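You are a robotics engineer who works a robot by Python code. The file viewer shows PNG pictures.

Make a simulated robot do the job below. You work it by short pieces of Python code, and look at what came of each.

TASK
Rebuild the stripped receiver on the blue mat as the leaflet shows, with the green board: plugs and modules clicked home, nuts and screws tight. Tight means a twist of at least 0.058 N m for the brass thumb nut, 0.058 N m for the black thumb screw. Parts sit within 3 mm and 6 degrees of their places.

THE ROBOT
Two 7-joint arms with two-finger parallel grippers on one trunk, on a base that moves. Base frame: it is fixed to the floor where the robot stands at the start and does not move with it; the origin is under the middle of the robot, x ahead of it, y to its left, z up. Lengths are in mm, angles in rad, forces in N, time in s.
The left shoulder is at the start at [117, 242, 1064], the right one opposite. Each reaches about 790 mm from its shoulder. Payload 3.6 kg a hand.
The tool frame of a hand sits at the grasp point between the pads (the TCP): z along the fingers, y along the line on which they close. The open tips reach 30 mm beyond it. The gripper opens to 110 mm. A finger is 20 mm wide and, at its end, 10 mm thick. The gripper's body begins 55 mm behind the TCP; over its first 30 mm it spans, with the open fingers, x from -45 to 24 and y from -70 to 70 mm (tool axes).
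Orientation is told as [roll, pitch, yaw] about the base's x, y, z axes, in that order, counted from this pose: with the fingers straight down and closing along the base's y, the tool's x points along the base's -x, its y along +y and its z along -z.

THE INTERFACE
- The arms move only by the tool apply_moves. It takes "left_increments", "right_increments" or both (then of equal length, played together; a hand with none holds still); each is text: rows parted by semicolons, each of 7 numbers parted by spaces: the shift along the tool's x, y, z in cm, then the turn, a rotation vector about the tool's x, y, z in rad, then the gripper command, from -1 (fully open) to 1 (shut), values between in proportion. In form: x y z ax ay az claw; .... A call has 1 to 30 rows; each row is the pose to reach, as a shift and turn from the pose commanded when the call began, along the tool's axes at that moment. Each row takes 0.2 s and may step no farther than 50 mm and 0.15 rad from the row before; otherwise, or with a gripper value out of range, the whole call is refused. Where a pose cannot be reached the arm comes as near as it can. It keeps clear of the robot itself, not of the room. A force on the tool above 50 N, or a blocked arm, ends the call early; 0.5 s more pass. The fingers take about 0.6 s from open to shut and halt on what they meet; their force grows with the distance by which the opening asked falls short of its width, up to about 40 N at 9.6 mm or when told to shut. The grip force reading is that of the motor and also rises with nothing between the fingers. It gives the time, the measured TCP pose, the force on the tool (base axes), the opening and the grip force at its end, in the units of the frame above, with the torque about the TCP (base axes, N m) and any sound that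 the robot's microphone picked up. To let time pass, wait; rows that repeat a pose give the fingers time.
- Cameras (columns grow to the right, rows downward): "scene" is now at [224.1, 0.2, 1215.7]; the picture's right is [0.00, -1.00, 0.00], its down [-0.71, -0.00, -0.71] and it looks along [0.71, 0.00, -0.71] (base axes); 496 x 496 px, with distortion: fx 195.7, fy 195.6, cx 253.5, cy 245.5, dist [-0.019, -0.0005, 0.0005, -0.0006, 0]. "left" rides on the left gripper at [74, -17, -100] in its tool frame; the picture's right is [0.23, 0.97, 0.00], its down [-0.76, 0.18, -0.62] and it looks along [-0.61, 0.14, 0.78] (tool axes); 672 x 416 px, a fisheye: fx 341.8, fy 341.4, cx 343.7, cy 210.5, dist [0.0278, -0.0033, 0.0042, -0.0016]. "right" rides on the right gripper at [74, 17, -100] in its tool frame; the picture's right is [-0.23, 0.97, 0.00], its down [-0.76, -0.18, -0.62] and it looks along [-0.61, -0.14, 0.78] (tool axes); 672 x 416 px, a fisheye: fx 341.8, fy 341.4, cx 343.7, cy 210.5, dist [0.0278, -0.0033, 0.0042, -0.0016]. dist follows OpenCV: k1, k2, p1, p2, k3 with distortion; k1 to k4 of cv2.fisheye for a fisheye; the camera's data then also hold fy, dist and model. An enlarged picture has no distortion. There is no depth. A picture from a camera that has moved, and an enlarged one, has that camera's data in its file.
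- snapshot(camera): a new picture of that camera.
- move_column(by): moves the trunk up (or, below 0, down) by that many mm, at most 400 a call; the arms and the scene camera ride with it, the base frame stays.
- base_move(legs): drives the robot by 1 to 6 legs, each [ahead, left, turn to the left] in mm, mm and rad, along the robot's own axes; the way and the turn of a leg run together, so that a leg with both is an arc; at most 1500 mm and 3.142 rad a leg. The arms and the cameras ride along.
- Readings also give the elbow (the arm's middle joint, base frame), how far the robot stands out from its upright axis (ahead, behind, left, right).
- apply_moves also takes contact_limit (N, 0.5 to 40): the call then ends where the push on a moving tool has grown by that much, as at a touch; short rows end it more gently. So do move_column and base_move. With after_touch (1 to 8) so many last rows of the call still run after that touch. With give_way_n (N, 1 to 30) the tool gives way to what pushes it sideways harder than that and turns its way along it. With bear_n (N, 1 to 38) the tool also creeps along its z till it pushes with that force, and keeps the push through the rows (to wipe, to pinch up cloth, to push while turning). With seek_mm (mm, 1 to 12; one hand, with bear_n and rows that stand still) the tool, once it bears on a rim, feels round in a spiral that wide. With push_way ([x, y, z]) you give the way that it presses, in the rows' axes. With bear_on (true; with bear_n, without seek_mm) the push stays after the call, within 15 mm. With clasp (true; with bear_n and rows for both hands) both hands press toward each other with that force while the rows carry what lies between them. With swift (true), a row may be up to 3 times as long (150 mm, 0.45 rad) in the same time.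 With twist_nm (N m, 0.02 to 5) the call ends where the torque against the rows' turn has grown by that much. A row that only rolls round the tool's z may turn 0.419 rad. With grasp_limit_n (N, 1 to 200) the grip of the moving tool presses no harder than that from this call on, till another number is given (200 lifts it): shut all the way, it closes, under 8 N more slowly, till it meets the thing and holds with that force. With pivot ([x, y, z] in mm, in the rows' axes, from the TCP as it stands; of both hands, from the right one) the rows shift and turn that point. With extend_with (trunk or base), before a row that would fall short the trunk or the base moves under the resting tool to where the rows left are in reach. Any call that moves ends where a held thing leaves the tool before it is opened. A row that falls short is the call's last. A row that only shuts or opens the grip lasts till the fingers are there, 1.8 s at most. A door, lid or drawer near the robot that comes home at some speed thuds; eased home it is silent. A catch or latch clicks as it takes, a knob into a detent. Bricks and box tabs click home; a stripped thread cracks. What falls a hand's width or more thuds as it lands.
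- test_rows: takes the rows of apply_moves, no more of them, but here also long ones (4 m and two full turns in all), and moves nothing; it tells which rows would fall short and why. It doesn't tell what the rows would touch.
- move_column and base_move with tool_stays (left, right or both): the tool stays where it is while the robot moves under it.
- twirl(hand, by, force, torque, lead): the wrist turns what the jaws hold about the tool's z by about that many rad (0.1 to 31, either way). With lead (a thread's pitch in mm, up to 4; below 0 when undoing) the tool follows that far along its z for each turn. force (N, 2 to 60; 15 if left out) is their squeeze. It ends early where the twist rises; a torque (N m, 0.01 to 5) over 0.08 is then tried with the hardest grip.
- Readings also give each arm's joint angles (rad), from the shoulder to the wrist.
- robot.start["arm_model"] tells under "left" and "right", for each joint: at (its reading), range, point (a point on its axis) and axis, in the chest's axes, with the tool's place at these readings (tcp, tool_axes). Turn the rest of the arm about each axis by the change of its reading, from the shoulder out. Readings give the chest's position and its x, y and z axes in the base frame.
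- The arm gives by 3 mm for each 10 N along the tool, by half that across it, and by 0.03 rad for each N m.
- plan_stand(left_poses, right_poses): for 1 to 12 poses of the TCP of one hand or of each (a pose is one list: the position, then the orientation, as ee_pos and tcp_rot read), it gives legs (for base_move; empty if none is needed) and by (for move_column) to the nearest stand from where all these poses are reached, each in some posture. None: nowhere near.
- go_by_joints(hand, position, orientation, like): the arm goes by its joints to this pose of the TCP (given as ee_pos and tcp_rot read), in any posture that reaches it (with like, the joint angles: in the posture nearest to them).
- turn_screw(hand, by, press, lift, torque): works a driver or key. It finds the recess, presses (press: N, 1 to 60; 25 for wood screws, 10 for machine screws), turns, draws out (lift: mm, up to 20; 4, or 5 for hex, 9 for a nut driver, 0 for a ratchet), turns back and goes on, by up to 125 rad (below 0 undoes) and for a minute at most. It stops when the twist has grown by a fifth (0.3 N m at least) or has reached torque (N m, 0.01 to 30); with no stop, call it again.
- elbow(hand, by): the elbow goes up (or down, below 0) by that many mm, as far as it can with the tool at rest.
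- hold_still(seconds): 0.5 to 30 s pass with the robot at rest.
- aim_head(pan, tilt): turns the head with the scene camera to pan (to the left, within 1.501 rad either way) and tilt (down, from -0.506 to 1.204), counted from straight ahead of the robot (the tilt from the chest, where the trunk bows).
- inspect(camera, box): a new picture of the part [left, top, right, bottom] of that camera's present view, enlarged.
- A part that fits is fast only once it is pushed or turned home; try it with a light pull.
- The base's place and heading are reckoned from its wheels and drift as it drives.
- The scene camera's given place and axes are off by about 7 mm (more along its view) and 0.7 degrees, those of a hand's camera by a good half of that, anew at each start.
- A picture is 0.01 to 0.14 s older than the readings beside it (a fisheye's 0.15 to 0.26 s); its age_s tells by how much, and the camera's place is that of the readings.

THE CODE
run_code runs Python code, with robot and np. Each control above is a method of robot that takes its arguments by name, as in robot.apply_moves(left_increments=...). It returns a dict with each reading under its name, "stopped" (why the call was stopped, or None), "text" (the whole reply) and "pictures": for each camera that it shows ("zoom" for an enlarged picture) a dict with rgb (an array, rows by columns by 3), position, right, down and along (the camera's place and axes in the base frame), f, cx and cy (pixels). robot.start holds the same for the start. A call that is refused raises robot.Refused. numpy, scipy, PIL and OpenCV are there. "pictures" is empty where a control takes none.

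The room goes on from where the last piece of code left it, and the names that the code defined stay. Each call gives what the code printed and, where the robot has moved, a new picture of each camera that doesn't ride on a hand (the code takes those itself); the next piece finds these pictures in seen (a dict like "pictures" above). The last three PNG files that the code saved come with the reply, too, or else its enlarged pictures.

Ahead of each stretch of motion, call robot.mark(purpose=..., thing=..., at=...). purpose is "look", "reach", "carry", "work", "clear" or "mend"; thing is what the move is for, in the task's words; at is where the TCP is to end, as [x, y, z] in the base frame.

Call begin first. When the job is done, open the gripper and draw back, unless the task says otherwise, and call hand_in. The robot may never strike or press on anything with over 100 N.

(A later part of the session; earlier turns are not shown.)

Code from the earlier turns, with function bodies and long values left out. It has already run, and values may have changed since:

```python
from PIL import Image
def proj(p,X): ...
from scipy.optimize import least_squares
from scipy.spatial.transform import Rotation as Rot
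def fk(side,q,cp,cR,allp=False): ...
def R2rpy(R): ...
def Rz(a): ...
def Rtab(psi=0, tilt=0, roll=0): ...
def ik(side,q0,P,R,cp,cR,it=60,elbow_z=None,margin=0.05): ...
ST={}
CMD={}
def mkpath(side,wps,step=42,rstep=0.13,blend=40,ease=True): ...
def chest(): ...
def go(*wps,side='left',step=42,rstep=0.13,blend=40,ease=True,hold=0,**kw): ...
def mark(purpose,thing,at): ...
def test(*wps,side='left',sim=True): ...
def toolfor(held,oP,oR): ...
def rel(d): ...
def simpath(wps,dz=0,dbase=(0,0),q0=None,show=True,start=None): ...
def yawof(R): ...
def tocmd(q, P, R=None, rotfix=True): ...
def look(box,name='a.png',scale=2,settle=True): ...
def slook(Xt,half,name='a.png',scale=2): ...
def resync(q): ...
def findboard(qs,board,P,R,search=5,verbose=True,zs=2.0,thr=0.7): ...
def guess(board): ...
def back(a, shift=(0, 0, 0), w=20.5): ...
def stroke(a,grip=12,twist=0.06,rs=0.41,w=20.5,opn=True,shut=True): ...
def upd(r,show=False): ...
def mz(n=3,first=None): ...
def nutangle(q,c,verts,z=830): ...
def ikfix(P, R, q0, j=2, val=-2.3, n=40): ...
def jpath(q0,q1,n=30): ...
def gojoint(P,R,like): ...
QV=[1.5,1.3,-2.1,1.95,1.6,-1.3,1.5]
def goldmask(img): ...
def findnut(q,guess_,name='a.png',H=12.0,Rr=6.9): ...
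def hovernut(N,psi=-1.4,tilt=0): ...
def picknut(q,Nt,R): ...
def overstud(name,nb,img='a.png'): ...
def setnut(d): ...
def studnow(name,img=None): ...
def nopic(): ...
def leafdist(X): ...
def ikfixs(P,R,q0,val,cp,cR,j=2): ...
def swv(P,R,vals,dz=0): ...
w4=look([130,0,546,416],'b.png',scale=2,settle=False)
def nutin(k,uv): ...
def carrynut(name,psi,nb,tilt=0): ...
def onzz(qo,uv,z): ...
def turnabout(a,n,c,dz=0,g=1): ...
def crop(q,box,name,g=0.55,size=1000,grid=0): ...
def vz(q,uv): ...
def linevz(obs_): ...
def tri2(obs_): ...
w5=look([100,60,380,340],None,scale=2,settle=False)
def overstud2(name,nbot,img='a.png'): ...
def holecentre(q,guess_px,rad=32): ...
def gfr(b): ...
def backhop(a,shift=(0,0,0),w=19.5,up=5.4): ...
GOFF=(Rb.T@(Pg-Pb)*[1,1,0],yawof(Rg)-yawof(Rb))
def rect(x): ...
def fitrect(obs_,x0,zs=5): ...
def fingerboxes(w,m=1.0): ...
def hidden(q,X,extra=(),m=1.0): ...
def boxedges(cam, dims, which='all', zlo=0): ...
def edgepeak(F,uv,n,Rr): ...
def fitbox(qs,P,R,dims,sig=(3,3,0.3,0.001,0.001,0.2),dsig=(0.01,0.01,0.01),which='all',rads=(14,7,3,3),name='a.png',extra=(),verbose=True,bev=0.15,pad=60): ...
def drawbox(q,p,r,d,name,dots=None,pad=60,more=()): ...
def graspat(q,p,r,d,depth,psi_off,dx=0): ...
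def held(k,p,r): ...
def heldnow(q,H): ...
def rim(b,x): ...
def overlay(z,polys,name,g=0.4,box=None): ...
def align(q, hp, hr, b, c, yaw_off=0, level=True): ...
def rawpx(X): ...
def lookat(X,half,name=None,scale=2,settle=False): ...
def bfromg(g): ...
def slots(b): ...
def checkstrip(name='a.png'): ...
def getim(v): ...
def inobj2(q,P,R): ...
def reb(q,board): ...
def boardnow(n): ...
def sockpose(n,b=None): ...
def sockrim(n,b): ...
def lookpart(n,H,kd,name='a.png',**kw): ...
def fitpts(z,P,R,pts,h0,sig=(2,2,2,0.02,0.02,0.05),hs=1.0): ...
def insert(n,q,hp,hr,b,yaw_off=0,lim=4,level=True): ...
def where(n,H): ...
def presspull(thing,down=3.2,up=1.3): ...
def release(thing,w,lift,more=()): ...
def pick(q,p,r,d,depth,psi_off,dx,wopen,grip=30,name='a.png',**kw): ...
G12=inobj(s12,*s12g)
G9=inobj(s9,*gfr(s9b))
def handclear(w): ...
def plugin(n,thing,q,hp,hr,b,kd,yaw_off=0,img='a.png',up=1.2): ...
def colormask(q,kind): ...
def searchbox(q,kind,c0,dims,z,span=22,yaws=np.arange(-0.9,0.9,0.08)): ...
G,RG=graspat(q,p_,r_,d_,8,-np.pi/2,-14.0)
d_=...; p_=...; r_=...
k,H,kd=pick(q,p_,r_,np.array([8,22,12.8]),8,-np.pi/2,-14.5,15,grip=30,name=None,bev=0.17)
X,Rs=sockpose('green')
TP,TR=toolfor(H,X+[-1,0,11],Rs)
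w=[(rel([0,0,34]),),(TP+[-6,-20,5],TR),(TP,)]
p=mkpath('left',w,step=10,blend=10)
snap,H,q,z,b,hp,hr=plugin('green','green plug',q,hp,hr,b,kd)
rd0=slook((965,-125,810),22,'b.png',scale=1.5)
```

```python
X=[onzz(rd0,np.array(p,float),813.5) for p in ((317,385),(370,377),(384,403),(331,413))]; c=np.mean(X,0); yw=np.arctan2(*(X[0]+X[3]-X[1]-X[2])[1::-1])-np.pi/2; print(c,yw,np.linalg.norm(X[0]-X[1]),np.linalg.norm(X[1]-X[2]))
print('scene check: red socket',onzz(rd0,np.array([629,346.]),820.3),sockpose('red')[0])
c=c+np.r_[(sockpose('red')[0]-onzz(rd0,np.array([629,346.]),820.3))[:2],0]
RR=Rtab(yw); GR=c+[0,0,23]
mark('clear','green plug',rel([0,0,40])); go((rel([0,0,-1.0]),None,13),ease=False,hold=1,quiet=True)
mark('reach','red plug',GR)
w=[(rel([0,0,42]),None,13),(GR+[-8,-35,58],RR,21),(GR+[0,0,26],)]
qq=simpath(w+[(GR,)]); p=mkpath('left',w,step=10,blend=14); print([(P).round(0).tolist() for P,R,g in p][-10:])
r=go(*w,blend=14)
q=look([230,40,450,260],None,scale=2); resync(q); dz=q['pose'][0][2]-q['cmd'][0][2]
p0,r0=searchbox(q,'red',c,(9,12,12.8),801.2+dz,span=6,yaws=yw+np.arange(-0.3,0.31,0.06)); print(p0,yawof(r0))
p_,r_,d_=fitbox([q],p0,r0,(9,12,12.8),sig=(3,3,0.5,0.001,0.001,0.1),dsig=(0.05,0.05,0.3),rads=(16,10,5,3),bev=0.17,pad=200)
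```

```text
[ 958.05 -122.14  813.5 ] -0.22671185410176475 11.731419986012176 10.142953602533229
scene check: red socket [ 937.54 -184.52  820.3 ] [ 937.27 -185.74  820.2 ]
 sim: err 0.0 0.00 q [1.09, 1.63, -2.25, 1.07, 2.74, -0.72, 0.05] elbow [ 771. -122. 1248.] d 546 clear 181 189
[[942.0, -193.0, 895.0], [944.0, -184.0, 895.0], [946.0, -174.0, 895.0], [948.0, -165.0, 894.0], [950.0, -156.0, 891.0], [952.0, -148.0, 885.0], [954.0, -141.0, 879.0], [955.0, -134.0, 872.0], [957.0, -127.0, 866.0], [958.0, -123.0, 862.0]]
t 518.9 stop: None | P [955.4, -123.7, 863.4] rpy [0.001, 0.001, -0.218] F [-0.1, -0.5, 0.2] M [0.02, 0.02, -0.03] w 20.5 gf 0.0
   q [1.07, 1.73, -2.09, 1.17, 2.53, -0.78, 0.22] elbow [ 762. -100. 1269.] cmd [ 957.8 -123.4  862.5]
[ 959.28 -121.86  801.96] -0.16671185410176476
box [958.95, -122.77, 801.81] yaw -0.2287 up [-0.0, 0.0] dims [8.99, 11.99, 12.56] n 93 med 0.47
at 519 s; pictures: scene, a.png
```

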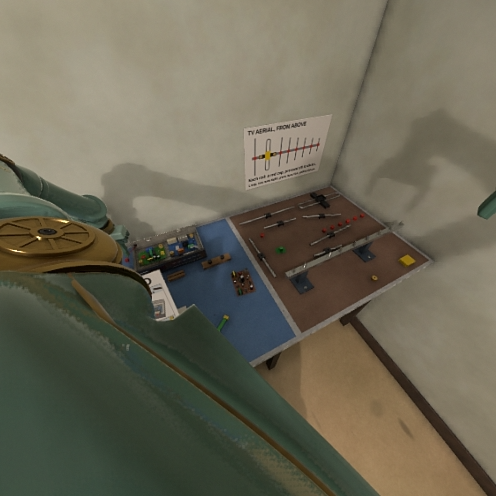

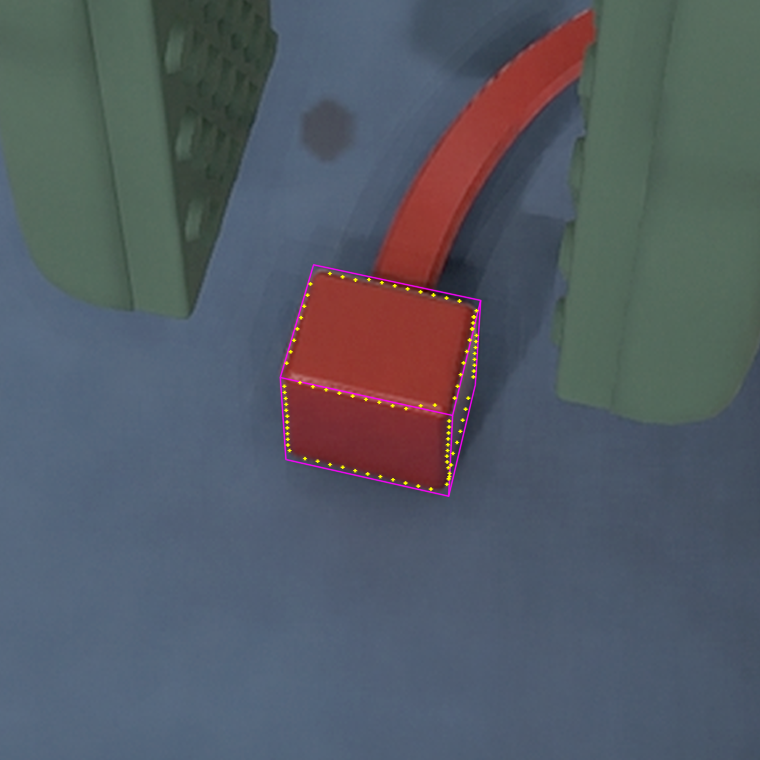

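```python
k,H,kd=pick(q,p_,r_,np.array([9,12,12.7]),7,0,1.5,19,grip=30,name=None,bev=0.2)
X,Rs=sockpose('red'); TP,TR=toolfor(H,X+[0,2,14],Rs); print(TP,R2rpy(TR))
w=[(rel([0,0,36]),),(TP+[3,14,4],TR),(TP,)]
qq=simpath(w); p=mkpath('left',w,step=10,blend=10); print([(P+R@H[0]).round(0).tolist() for P,R,g in p])
if abs(H[0][1])<1 and 9.5<ST['left_gripper_width']<12.5:
    mark('carry','red plug',TP+[0,-2,-16.3]); r=go(*w,blend=10,step=20)
    q,z,b,hp,hr,hd=lookpart('red',H,kd,sig=(0.7,0.5,0.4,0.02,0.03,0.02),rads=(10,6,4,3),bev=0.2)
```

```text
t 521.4 stop: None | P [957.2, -123.6, 836.5] rpy [-0.002, -0.006, -0.226] F [-0.4, 0.0, 1.6] M [0.01, 0.01, 0.01] w 11.0 gf 27.4
   q [1.07, 1.63, -2.24, 1.07, 2.74, -0.7, 0.04] elbow [ 771. -121. 1247.] cmd [ 957.3 -122.2  836.8]
box [958.05, -121.24, 802.08] yaw -0.2082 up [-0.0007, 0.0004] dims [9.0, 12.0, 12.64] n 48 med 0.37
in tool [-0.65, -0.14, 35.88]
[ 936.48 -183.6   870.08] [ 0.   -0.   -0.02]
 sim: err 0.0 0.00 q [0.99, 1.75, -1.88, 1.37, 2.22, -0.78, 0.77] elbow [ 762. -101. 1276.] d 503 clear 196 204
[[958.0, -122.0, 806.0], [958.0, -122.0, 816.0], [958.0, -122.0, 825.0], [957.0, -125.0, 834.0], [954.0, -133.0, 837.0], [950.0, -142.0, 837.0], [947.0, -152.0, 838.0], [944.0, -161.0, 838.0], [940.0, -170.0, 838.0], [938.0, -179.0, 836.0], [937.0, -184.0, 834.0]]
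t 523.6 stop: None | P [935.4, -184.6, 868.8] rpy [0.0, -0.007, -0.018] F [-0.4, -0.7, -0.3] M [-0.01, -0.02, 0.02] w 11.0 gf 27.3
   q [0.95, 1.75, -1.85, 1.37, 2.23, -0.77, 0.76] elbow [ 765. -104. 1277.] cmd [ 936.5 -183.6  870.1]
green n 7 [932.24, -218.07, 815.6] yaw -0.0033 tilt [-0.1 -0.1] rms 0.33
box [937.03, -184.24, 832.85] yaw 0.0012 up [-0.0081, -0.0005] dims [9.0, 12.0, 12.73] n 52 med 0.56
in tool [-0.57, -0.1, 35.83] | from socket [0.6, 1.77, 12.85] yaw 0.0045 F [-0.1, 0.0, 0.3]
at 524 s; pictures: scene, a.png
```

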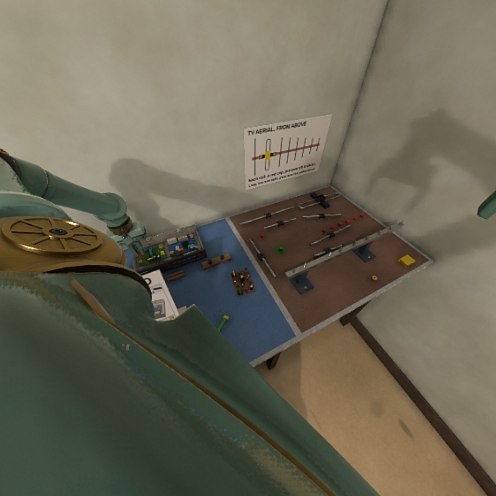

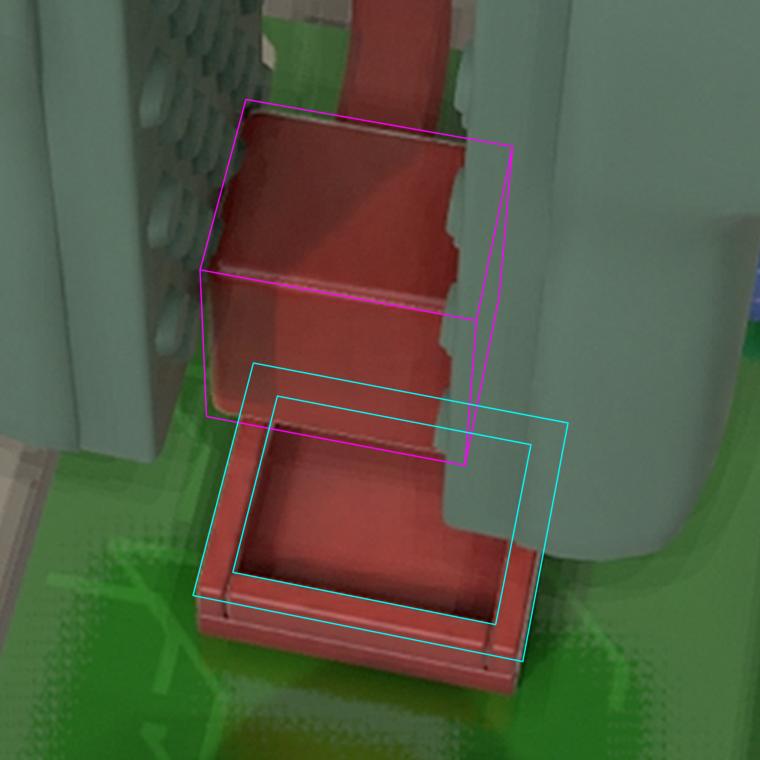

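```python
snap,H,q,z,b,hp,hr=plugin('red','red plug',q,hp,hr,b,kd)
rb0=slook((560,-365,810),28,'b.png',scale=1.5)
cov1=look([330,0,672,300],'c.png',scale=1.5,settle=False); cov1b=b
```

```text
shift [ -0.32  -1.75 -12.85]
  SOUND 526.2 heard: snap
t 526.2 stop: stopped in row 8 (left hand): the force on the tool changed by as much as was asked; the commanded pose now lies on the row's line, as far along as the tool got | P [936.1, -187.1, 855.7] rpy [-0.001, 0.004, -0.024] F [-1.7, -0.5, -1.5] M [-0.04, 0.05, 0.02] w 11.0 gf 27.5
   q [0.94, 1.7, -1.89, 1.33, 2.27, -0.74, 0.72] elbow [ 768. -114. 1269.] cmd [ 936.1 -187.1  855.7]
   > heard: snap
   > stopped in row 8 (left hand): the force on the tool changed by as much as was asked; the commanded pose now lies on the row's line, as far along as the tool got
from socket [-0.54, 0.03, -1.3] yaw 0.0002 F [-1.3, -1.8, -0.9] board [ 932.8 -218.7  816.4]
t 528.4 stop: None | P [935.6, -186.1, 855.4] rpy [-0.001, 0.004, -0.026] F [-3.5, -1.1, -1.5] M [-0.0, 0.14, -0.02] w 10.9 gf 27.3
   q [0.94, 1.7, -1.88, 1.32, 2.28, -0.74, 0.72] elbow [ 768. -114. 1269.] cmd [ 936.  -186.8  856.4]
from socket [-0.53, 0.03, -1.33] yaw 0.0029 F [-2.6, -1.4, -1.2] board [ 932.6 -218.6  817.1]
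at 529 s; pictures: scene, a.png, b.png, c.png
```

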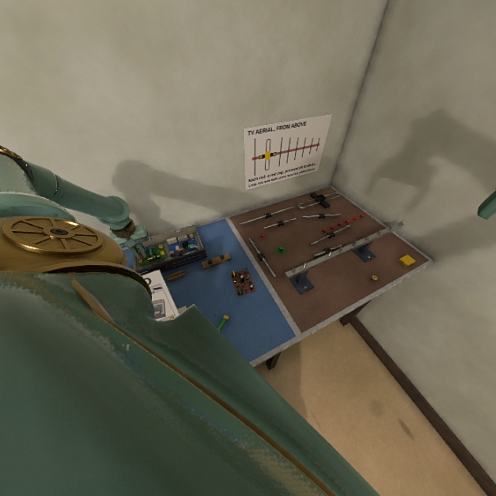

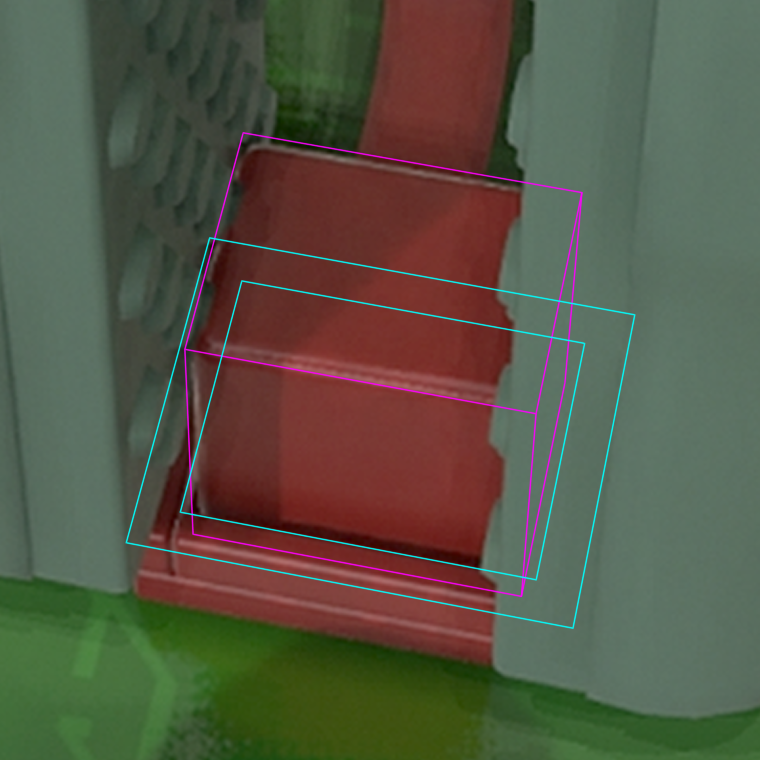

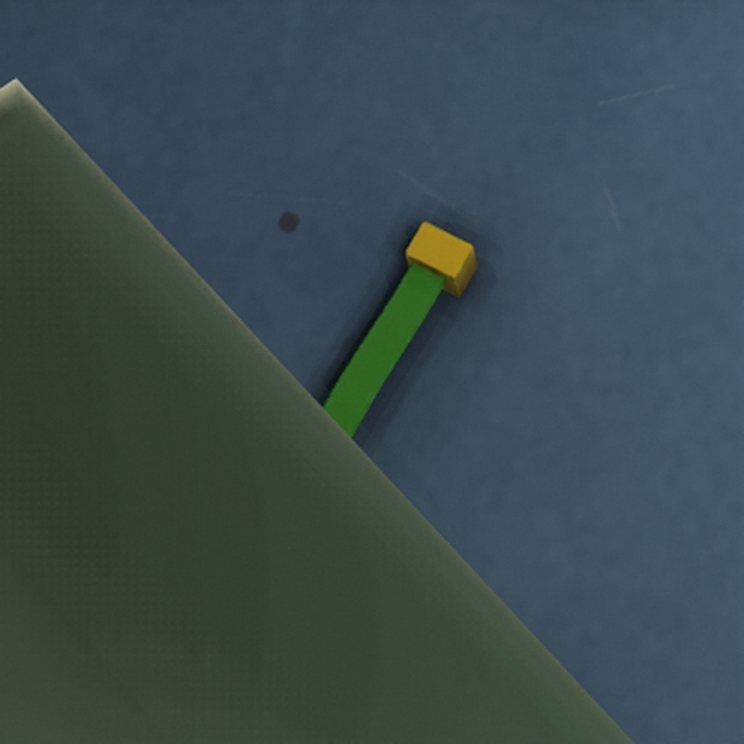

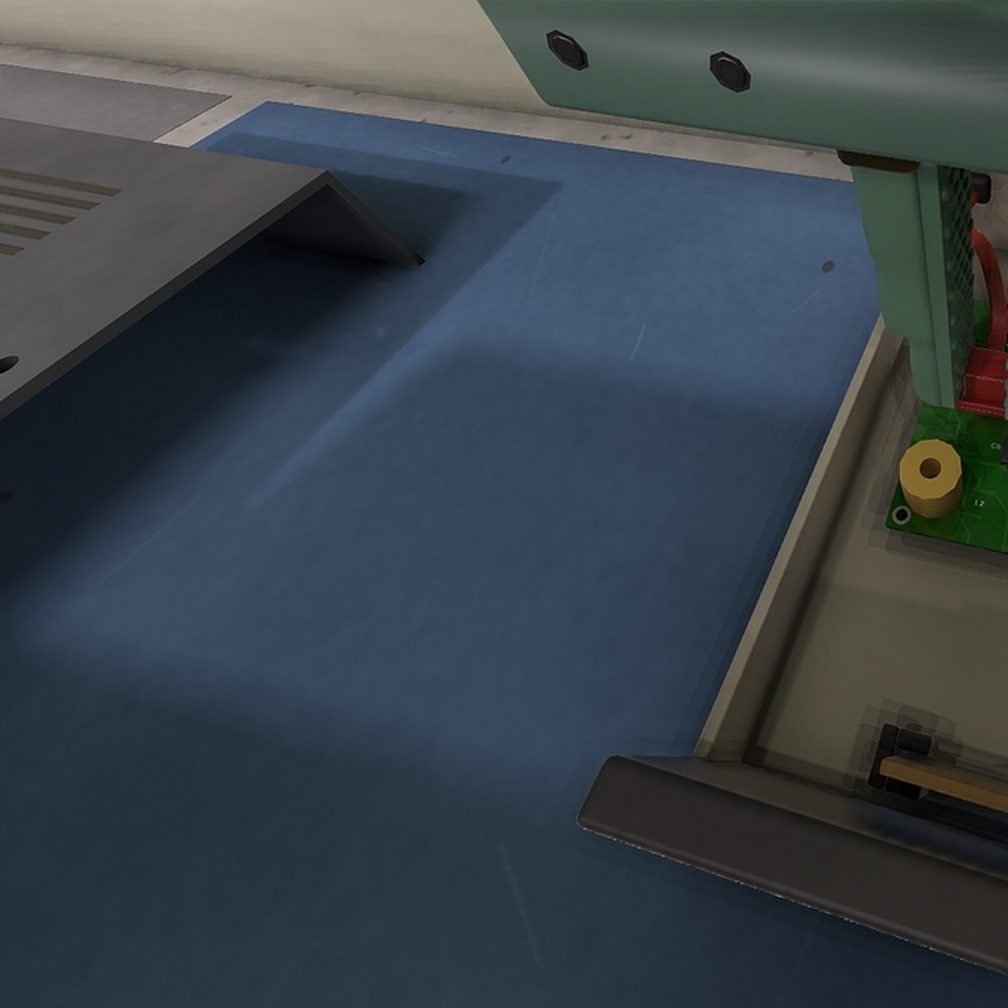

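```python
X=[onzz(rb0,np.array(p,float),813.5) for p in ((426,222),(474,245),(455,279),(406,255))]; c=np.mean(X,0); yw=np.arctan2(*(X[0]+X[3]-X[1]-X[2])[1::-1])-np.pi/2; print(c,yw,np.linalg.norm(X[0]-X[1]),np.linalg.norm(X[1]-X[2]))
yp,yr,yd=fitbox([w4,w5],np.r_[c[:2],800.9],Rz(yw),(9,14,12.7),sig=(3,3,0.5,0.001,0.001,0.1),dsig=(0.05,0.05,0.3),rads=(20,10,5,3),bev=0.2,name=None)
X=[onzz(w4,np.array(p,float),813.5) for p in ((357,1070),(461,1044),(471,1090),(362,1117))]; cw=np.mean(X,0); yww=np.arctan2(*(X[0]+X[3]-X[1]-X[2])[1::-1])-np.pi/2
wp,wr,wd_=fitbox([w4],np.r_[cw[:2],800.9],Rz(yww),(9,18,12.7),sig=(3,3,0.5,0.001,0.001,0.1),dsig=(0.05,0.05,0.3),rads=(10,5,3),bev=0.2,name=None); print('apart',np.linalg.norm(wp-yp))
print('cap small',tri2([(G12,np.array([689,1087.])),(G9,np.array([208,595.]))]),'cap big',tri2([(G12,np.array([691,937.]),),(G9,np.array([296,578.]))]), np.linalg.norm(onzz(G12,np.array([646,1090.]),11)-onzz(G12,np.array([733,1090.]),11)))
for tilt in (-0.15,-0.25):
    RY=Rtab(yawof(yr),tilt); GY=yp+[0,0,12.7]-RY@[-3.5,0,23]
    w=[(rel([0,0,45]),),((800,-380,925),Rtab(-0.6,tilt)),((650,-430,905),RY),(GY-RY@[0,0,26],),(GY,)]
    simpath(w); print(handclear(w))
```

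```text
[ 573.96 -390.8   813.5 ] -0.8944908414135034 13.171572169084802 8.931222053084328
box [575.04, -391.24, 800.65] yaw -0.9301 up [-0.0, 0.0] dims [9.0, 14.01, 12.6] n 124 med 0.50
box [525.25, -327.59, 801.03] yaw -0.9096 up [0.0, -0.0] dims [9.01, 18.01, 12.84] n 117 med 0.36
apart 80.81876448560082
cap small (array([-27.07, -23.92,  10.87]), [0.08, 0.08]) cap big (array([-25.96, -11.01,  15.07]), [0.06, 0.06]) 8.730434108715821
 sim: err 0.0 0.00 q [0.79, 1.18, -1.58, 2.23, 1.33, -1.42, 1.84] elbow [ 773. -229. 1154.] d 318 clear 61 61
54
 sim: err 0.0 0.00 q [0.82, 1.16, -1.57, 2.16, 1.5, -1.43, 1.75] elbow [ 773. -236. 1153.] d 335 clear 75 75
62
at 529 s; pictures: none, as the robot has not moved
```

```python
RY=Rtab(yawof(yr),-0.18); GY=yp+[0,0,12.7]-RY@[-2.5,0,23]; print(GY)
cp,cR=chest(); q0=np.array(ST['left_joint angles']); LP=rel([-20,-70,100]); qL,*_=ik('left',q0,LP,CMD['left'][1],cp,cR); print(qL.round(2))
W4=np.array([640,-440,930.])
for val in (-1.9,-2.2):
    qe,e=ikfixs(W4,RY,np.array(QV),val,cp,cR); jpath(qL,qe); simpath([(GY-RY@[0,0,26],),(GY,)],q0=qe,start=(W4,RY))
print([fk('left',qL+(qe-qL)*t,cp,cR)[0].round(0).tolist() for t in np.linspace(0,1,11)])
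```

```text
[ 576.03 -392.57  836.43]
[ 0.98  1.87 -1.52  1.64  2.06 -1.13  1.2 ]
 joints: arm clear 153 hand clear 89 zmin 879 umax 972 mid [[842.0, -322.0, 923.0], [760.0, -381.0, 910.0], [695.0, -418.0, 916.0]] end elbow [ 793. -238. 1234.] [ 1.45  1.28 -1.9   2.2   1.81 -1.48  1.63]
 sim: err 0.0 0.00 q [1.18, 1.13, -2.01, 2.21, 1.35, -1.24, 1.85] elbow [ 782. -266. 1183.] d 323 clear 83 83
 joints: arm clear 158 hand clear 93 zmin 872 umax 972 mid [[837.0, -326.0, 916.0], [750.0, -390.0, 904.0], [686.0, -425.0, 913.0]] end elbow [ 794. -251. 1256.] [ 1.71  1.24 -2.2   2.2   1.8  -1.37  1.61]
 sim: err 0.0 0.00 q [1.39, 1.07, -2.27, 2.21, 1.32, -1.12, 1.88] elbow [ 783. -292. 1204.] d 323 clear 94 94
[[916.0, -257.0, 956.0], [883.0, -286.0, 936.0], [850.0, -315.0, 921.0], [818.0, -342.0, 911.0], [786.0, -366.0, 906.0], [755.0, -387.0, 904.0], [726.0, -404.0, 906.0], [700.0, -418.0, 910.0], [677.0, -429.0, 915.0], [657.0, -436.0, 922.0], [640.0, -440.0, 930.0]]
at 529 s; pictures: none, as the robot has not moved
```

```python
mark('clear','red plug',LP); go((rel([0,0,-0.7]),None,16),ease=False,hold=1,quiet=True)
go((rel([0,0,35]),None,16),(LP,None,23),quiet=True,blend=15)
mark('reach','yellow plug',GY)
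qe,e=ikfixs(W4,RY,np.array(QV),-2.1,*chest()); r=gojoint(W4,RY,qe)
qq=simpath([(GY-RY@[0,0,26],),(GY,)])
if qq[2]<-1.85:
    r=go((GY-RY@[0,0,26],),step=35)
    q=look([230,40,450,260],None,scale=2); resync(q); dz=q['pose'][0][2]-q['cmd'][0][2]
    p_,r_,d_=fitbox([q],np.r_[yp[:2],801.2+dz],yr,(9,14,12.7),sig=(3,3,0.5,0.001,0.001,0.1),dsig=(0.05,0.05,0.3),rads=(24,12,5,3),bev=0.2,pad=200)
```

```text
t 533.1 stop: None | P [640.0, -438.0, 930.3] rpy [0.002, 0.182, -0.93] F [-0.1, -0.5, 0.1] M [-0.02, 0.03, 0.04] w 22.9 gf 0.2
   q [1.58, 1.27, -2.04, 2.2, 1.81, -1.44, 1.62] elbow [ 794. -244. 1244.] cmd [ 640. -440.  930.]
 sim: err 0.0 0.00 q [1.28, 1.11, -2.13, 2.21, 1.34, -1.19, 1.87] elbow [ 784. -278. 1192.] d 323 clear 88 88
t 534.4 stop: None | P [578.3, -397.1, 861.1] rpy [0.002, 0.182, -0.929] F [0.6, -0.9, 0.7] M [-0.01, -0.01, -0.01] w 22.9 gf 0.1
   q [1.35, 1.15, -2.13, 2.26, 1.42, -1.24, 1.86] elbow [ 787. -270. 1205.] cmd [ 578.8 -396.3  862. ]
box [573.95, -392.91, 801.68] yaw -0.9109 up [0.0, 0.0] dims [9.01, 14.02, 12.83] n 94 med 0.50
at 535 s; pictures: scene, a.png
```

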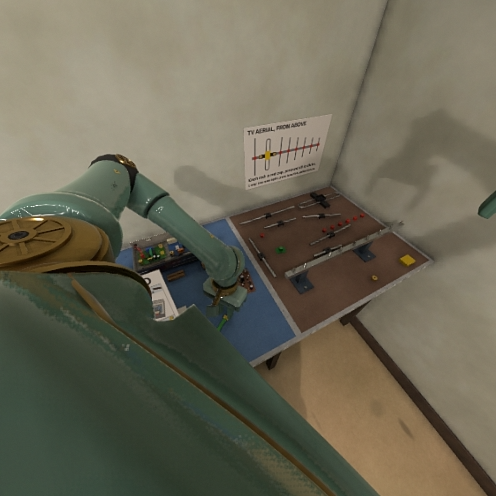

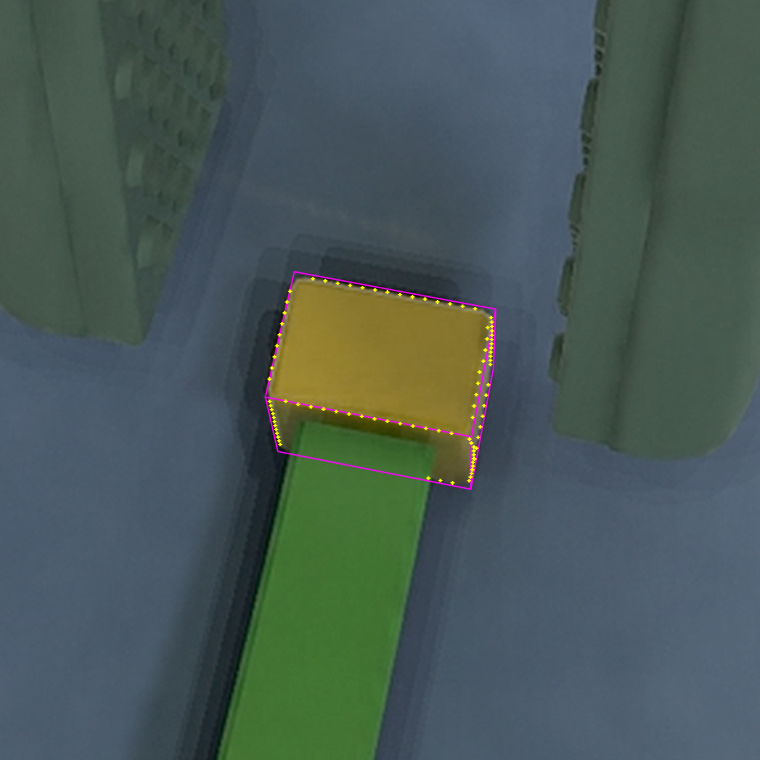

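```python
Rg=Rtab(yawof(r_),-0.18); Pg_=p_+[0,0,12.8]-Rg@[-2.5,0,23.2]; print('tip corners above plug bottom',[round(float((Pg_+Rg@[x,0,30]-p_)[2]),1) for x in(-10,10)])
G,RG=tocmd(q,Pg_,Rg)
go((G-RG@[0,0,10],RG,21),(G,),step=16,blend=4,quiet=True)
go((None,None,0),grasp_limit_n=30,ease=False,hold=1)
k=look([250,60,430,240],None,scale=1.6); p0=p_+(k['pose'][0]-q['pose'][0])-(k['cmd'][0]-q['cmd'][0])
kp,kr,kd=fitbox([k],p0,r_,(9,14,12.8),name=None,sig=(2,2,0.8,0.005,0.005,0.05),dsig=(0.05,0.05,0.2),rads=(16,8,4,3),bev=0.2); H=held(k,kp,kr); print('in tool',H[0].round(2).tolist())
y0=look([190,0,490,260],None,scale=1.4,settle=False)
mark('carry','yellow plug',sockpose('yellow')[0]+[0,0,33])
r=go((rel([8,-10,30]),),(rel([25,-32,62]),),step=16)
y1=look([150,0,530,330],'a.png',scale=1.4); s=slook(CMD['left'][0]+[-20,25,-60],30,'b.png',scale=1.5)
```

```text
tip corners above plug bottom [4.8, 8.3]
t 536.7 stop: None | P [576.3, -393.9, 839.1] rpy [0.005, 0.178, -0.912] F [-0.1, -0.2, 0.1] M [-0.02, 0.02, 0.04] w 12.8 gf 25.5
   q [1.29, 1.11, -2.14, 2.21, 1.34, -1.19, 1.89] elbow [ 783. -279. 1195.] cmd [ 575.5 -393.7  837.5]
box [575.82, -391.78, 802.71] yaw -0.9091 up [-0.0001, 0.0002] dims [9.0, 14.0, 12.8] n 44 med 0.29
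in tool [-5.11, -0.31, 35.65]
t 538.9 stop: None | P [600.5, -425.0, 900.2] rpy [0.002, 0.178, -0.912] F [0.2, 0.3, -0.9] M [-0.0, -0.01, -0.02] w 12.8 gf 25.5
   q [1.47, 1.2, -2.07, 2.26, 1.62, -1.35, 1.79] elbow [ 790. -263. 1231.] cmd [ 600.5 -425.7  899.5]
at 539 s; pictures: scene, a.png, b.png
```

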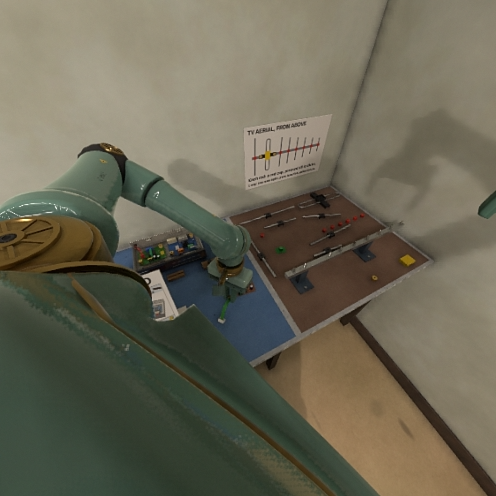

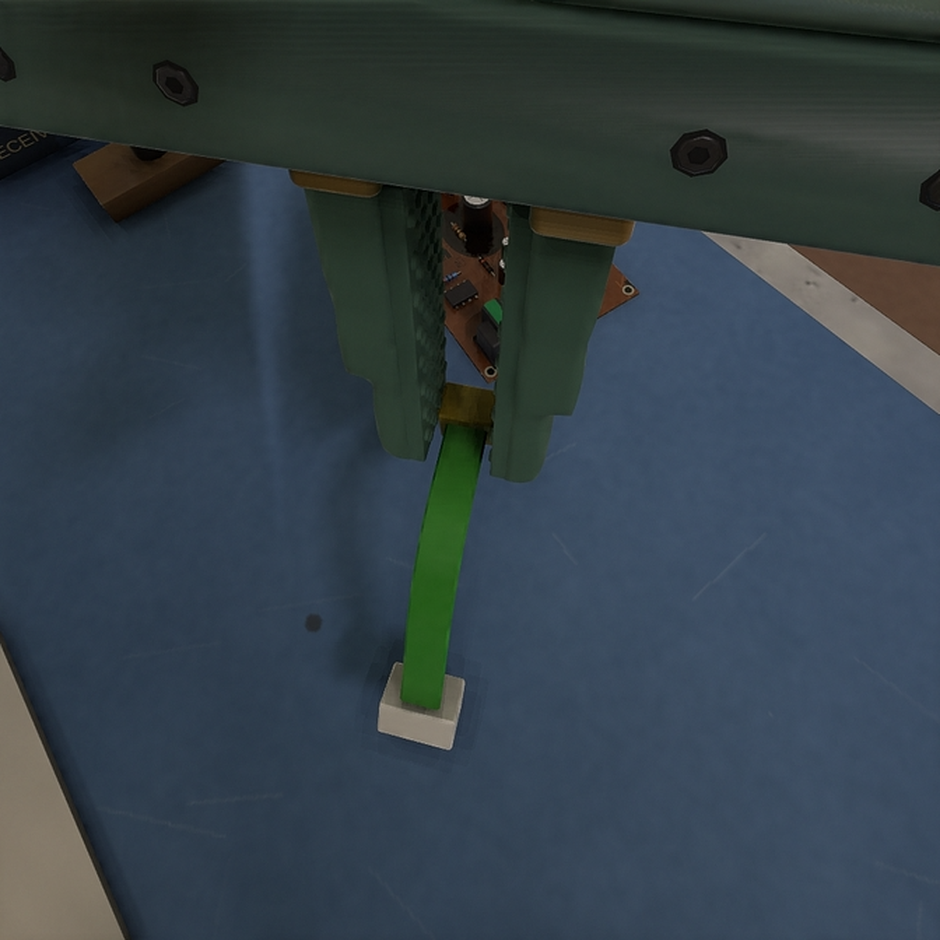

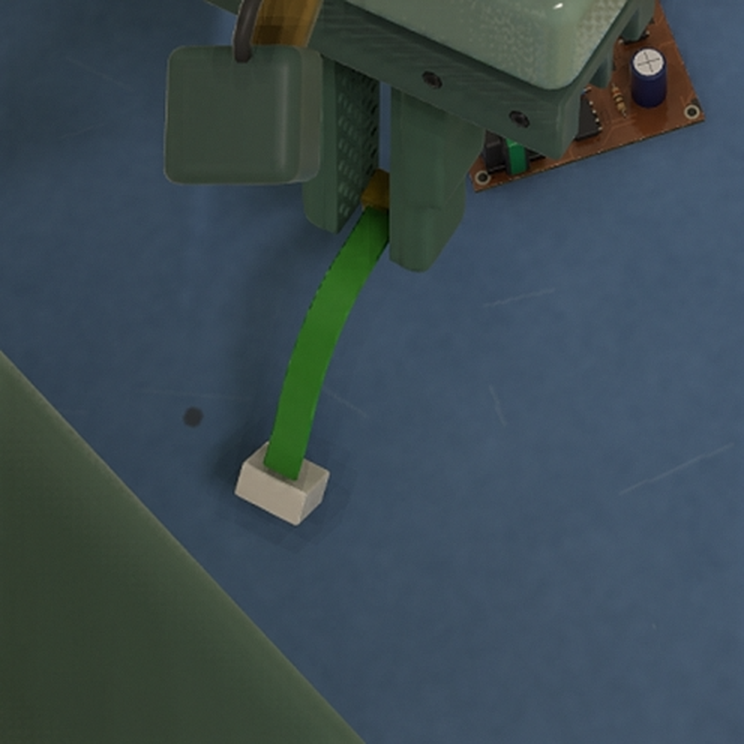

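```python
RYs=Rtab(np.pi/2-0.003,-0.18)
w=[(rel([20,-5,50]),),((780,-380,992),Rtab(0.7,-0.18)),((880,-290,992),RYs)]
simpath(w); print(handclear(w))
r=go(*w,step=26,blend=30)
y2=look([170,0,510,300],'a.png',scale=1.4); s=slook(CMD['left'][0]+[0,0,-80],26,'b.png',scale=1.5); y2s=s
```

```text
sim: err 0.0 0.00 q [1.55, 2.01, -1.8, 1.85, 1.99, -1.3, 2.94] elbow [ 718.  -34. 1270.] d 408 clear 139 201
91
t 544.3 stop: None | P [879.4, -289.2, 992.6] rpy [-0.004, 0.186, 1.564] F [0.6, -0.3, 0.4] M [-0.02, -0.0, 0.01] w 12.8 gf 26.2
   q [1.69, 2.03, -1.86, 1.85, 1.97, -1.38, 2.96] elbow [ 713.  -29. 1251.] cmd [ 880. -290.  992.]
at 545 s; pictures: scene, a.png, b.png
```

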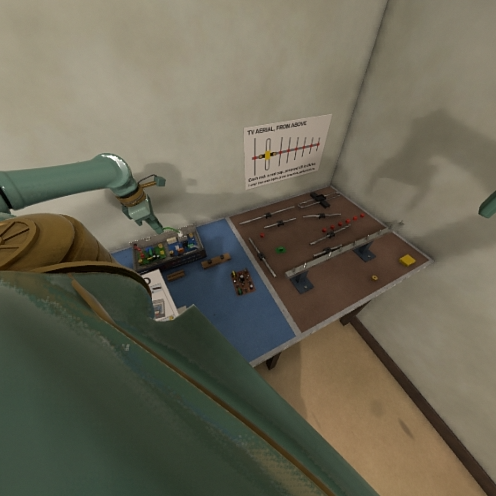

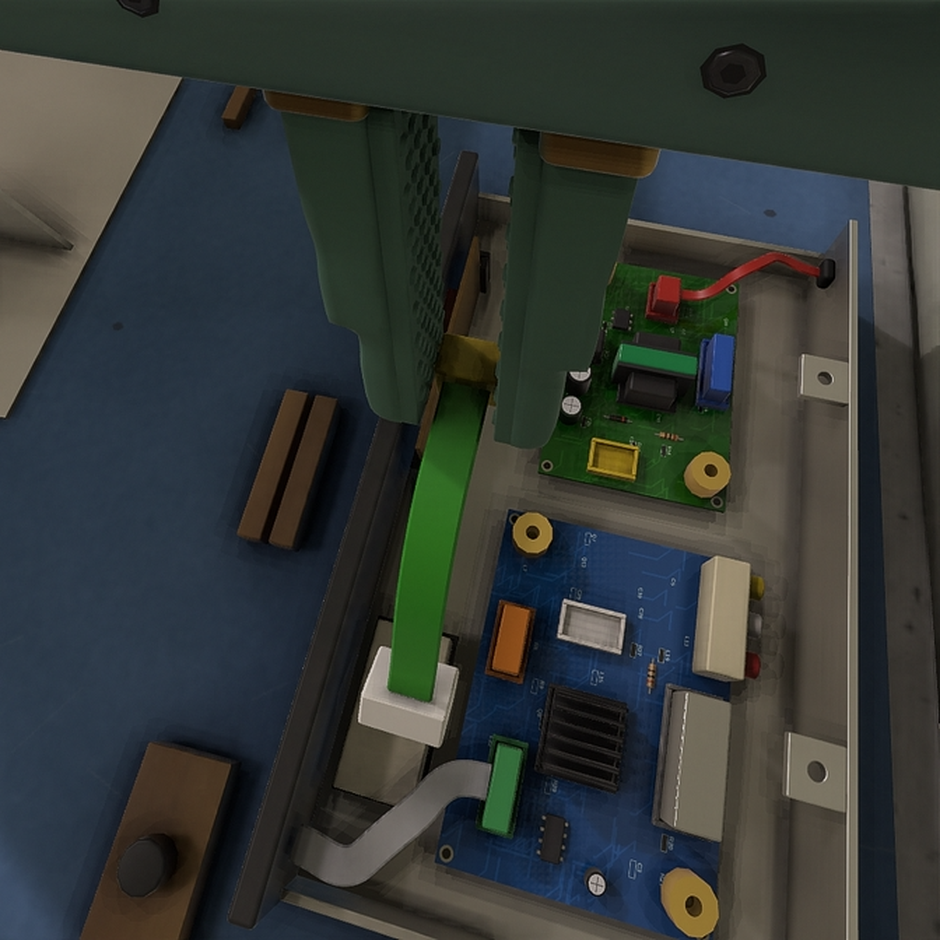

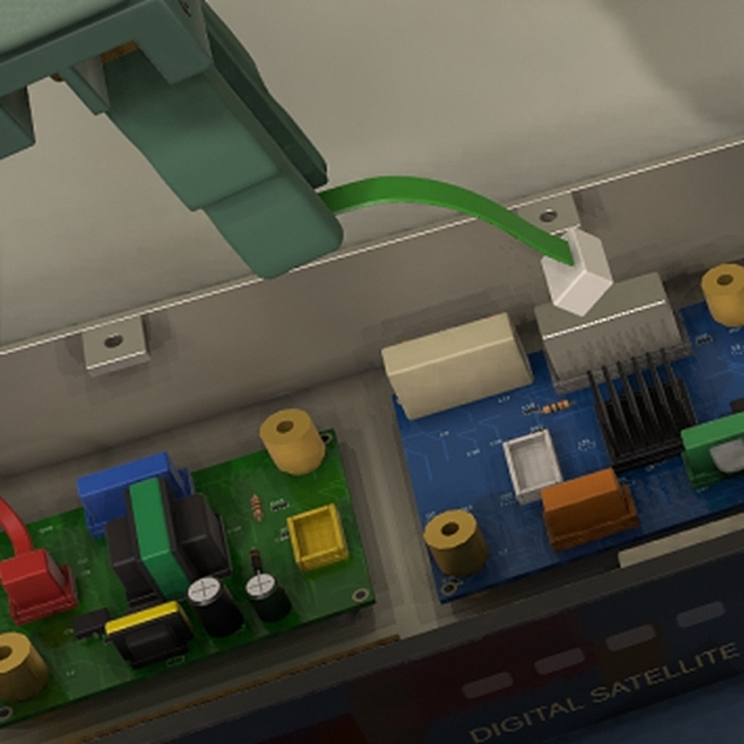

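```python
yP,yR=heldnow(y2,H); print('yellow',yP)
model={'tl':(-4.5,9,12.8),'tr':(-4.5,-9,12.8)}
# white plug in y2: ribbon face corners and top face corners (picture left = -u)
def fitfree(obs_,P,R,sig=(20,20,20,.6,.6,.6)):
    def un(x): return P+x[:3],Rot.from_rotvec(x[3:]).as_matrix()@R
    def f(x):
        p,r=un(x); return np.r_[np.concatenate([proj(q,p+r@np.array(m,float))-np.array(uv,float) for q,m,uv in obs_])/1.5,x/np.array(sig)]
    s=least_squares(f,np.zeros(6),x_scale=sig); print('res',(s.fun[:-6]*1.5).round(1)); return un(s.x)
# frame of the white plug as seated: x=u (18 long), y=v (ribbon face at +y), z up
R0=Rot.from_euler('x',0.9).as_matrix(); P0=yP+[0,-60,-45]
obs_=[(y2,(-9,4.5,0),(379,646)),(y2,(9,4.5,0),(459,665)),(y2,(-9,4.5,12.8),(361,691)),(y2,(9,4.5,12.8),(449,711)),(y2,(-9,-4.5,12.8),(359,724)),(y2,(9,-4.5,12.8),(440,746))]
wP,wR=fitfree(obs_,P0,R0); print(wP-yP,Rot.from_matrix(wR).as_rotvec())
print('low edge',wP+wR@[0,-4.5,0]-yP,'top back edge',wP+wR@[0,-4.5,12.8]-yP,'attach',wP+wR@[0,4.5,7]-yP)
print('scene check',proj(y2s,wP+wR@[-9,-4.5,0]),proj(y2s,wP+wR@[-9,4.5,12.8]))
X,Rs=sockpose('yellow'); TP,TR=toolfor(H,X+[0,0,10],Rs@Rz(np.pi/2)); print(TP,R2rpy(TR))
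test((TP+[0,-10,50],TR),(TP,))
```

```text
yellow [ 881.71 -288.59  957.51]
res [-0.  -0.3 -0.8  0.   1.2 -0.8 -1.5  0.7 -0.9  0.4  1.9 -0. ]
[ -2.43 -54.45 -39.81] [ 0.78  0.01 -0.  ]
low edge [ -2.45 -57.66 -42.96] top back edge [ -2.37 -66.64 -33.84] attach [ -2.38 -56.16 -31.66]
scene check [593.35 321.32] [586.37 274.41]
[ 925.23 -255.62  866.2 ] [0.01 0.18 1.57]
test: every row is in reach
 sim: err 0.0 q [1.83, 1.81, -2.43, 1.42, 2.06, -0.9, 2.48] elbow [ 749.  -81. 1233.] d 494 leaflet clearance 179
at 545 s; pictures: scene
```

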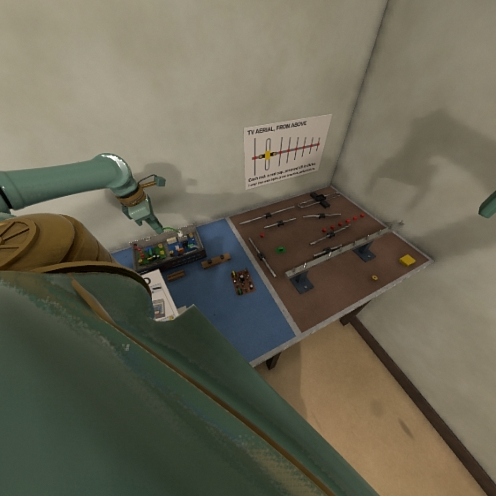

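```python
b=findboard([y2],'blue',*guess('blue'),search=6); resync(y2)
if b[0] is None: b=guess('blue')
def yat(c): P,R=toolfor(H,b[0]+b[1]@np.array(c,float),Rz(yawof(b[1])+GOFF[1]+np.pi/2)); return tocmd(y2,P,R)
w=[yat((-1.6,53,85)),yat((-1.6,53.5,61)),yat((-4,68,42)),yat((-6.5,78,27)),yat((-7.2,81,17))]
print([x[0].round(0).tolist() for x in w]); simpath(w)
r=go(*w[:1],step=30,quiet=True) if False else None
r=go(*w,step=13,blend=8)
q,z,bg,hp,hr,hd=lookpart('yellow',H,kd,sig=(0.7,0.5,0.4,0.02,0.03,0.02),rads=(10,6,4,3),bev=0.2,name='b.png'); print('yaw',yawof(hr)-yawof(bg[1])-np.pi/2)
Image.fromarray(q['img']).resize((1000,1000),Image.LANCZOS).save('a.png'); s=slook(b[0]+[-5,20,20],18,'c.png',scale=1.5)
```

```text
blue n 11 [931.46, -337.9, 816.02] yaw -0.0243 tilt [0. 0.] rms 0.11
[[930.0, -285.0, 937.0], [930.0, -284.0, 913.0], [928.0, -270.0, 894.0], [926.0, -260.0, 879.0], [925.0, -257.0, 869.0]]
 sim: err 0.0 0.00 q [1.79, 1.8, -2.39, 1.42, 2.07, -0.9, 2.48] elbow [ 750.  -82. 1236.] d 493 clear 181 181
t 547.9 stop: None | P [925.8, -256.4, 867.9] rpy [0.003, 0.173, 1.564] F [-0.6, 0.2, 0.3] M [0.01, -0.03, 0.01] w 12.8 gf 25.8
   q [1.54, 1.75, -2.24, 1.42, 2.15, -0.8, 2.42] elbow [ 760.  -95. 1254.] cmd [ 925.2 -256.6  868.6]
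green n 5 [933.66, -218.26, 816.74] yaw -0.0089 tilt [-0.5  0.1] rms 0.39
box [925.31, -256.84, 833.47] yaw 1.5619 up [0.0035, -0.0079] dims [9.01, 14.0, 12.81] n 35 med 0.33
in tool [-5.15, -0.21, 35.61] | from socket [-0.05, 0.39, 12.31] yaw 1.5709 F [0.6, -0.4, 0.5]
yaw 8.51682602920345e-05
at 548 s; pictures: scene, b.png, a.png, c.png
```

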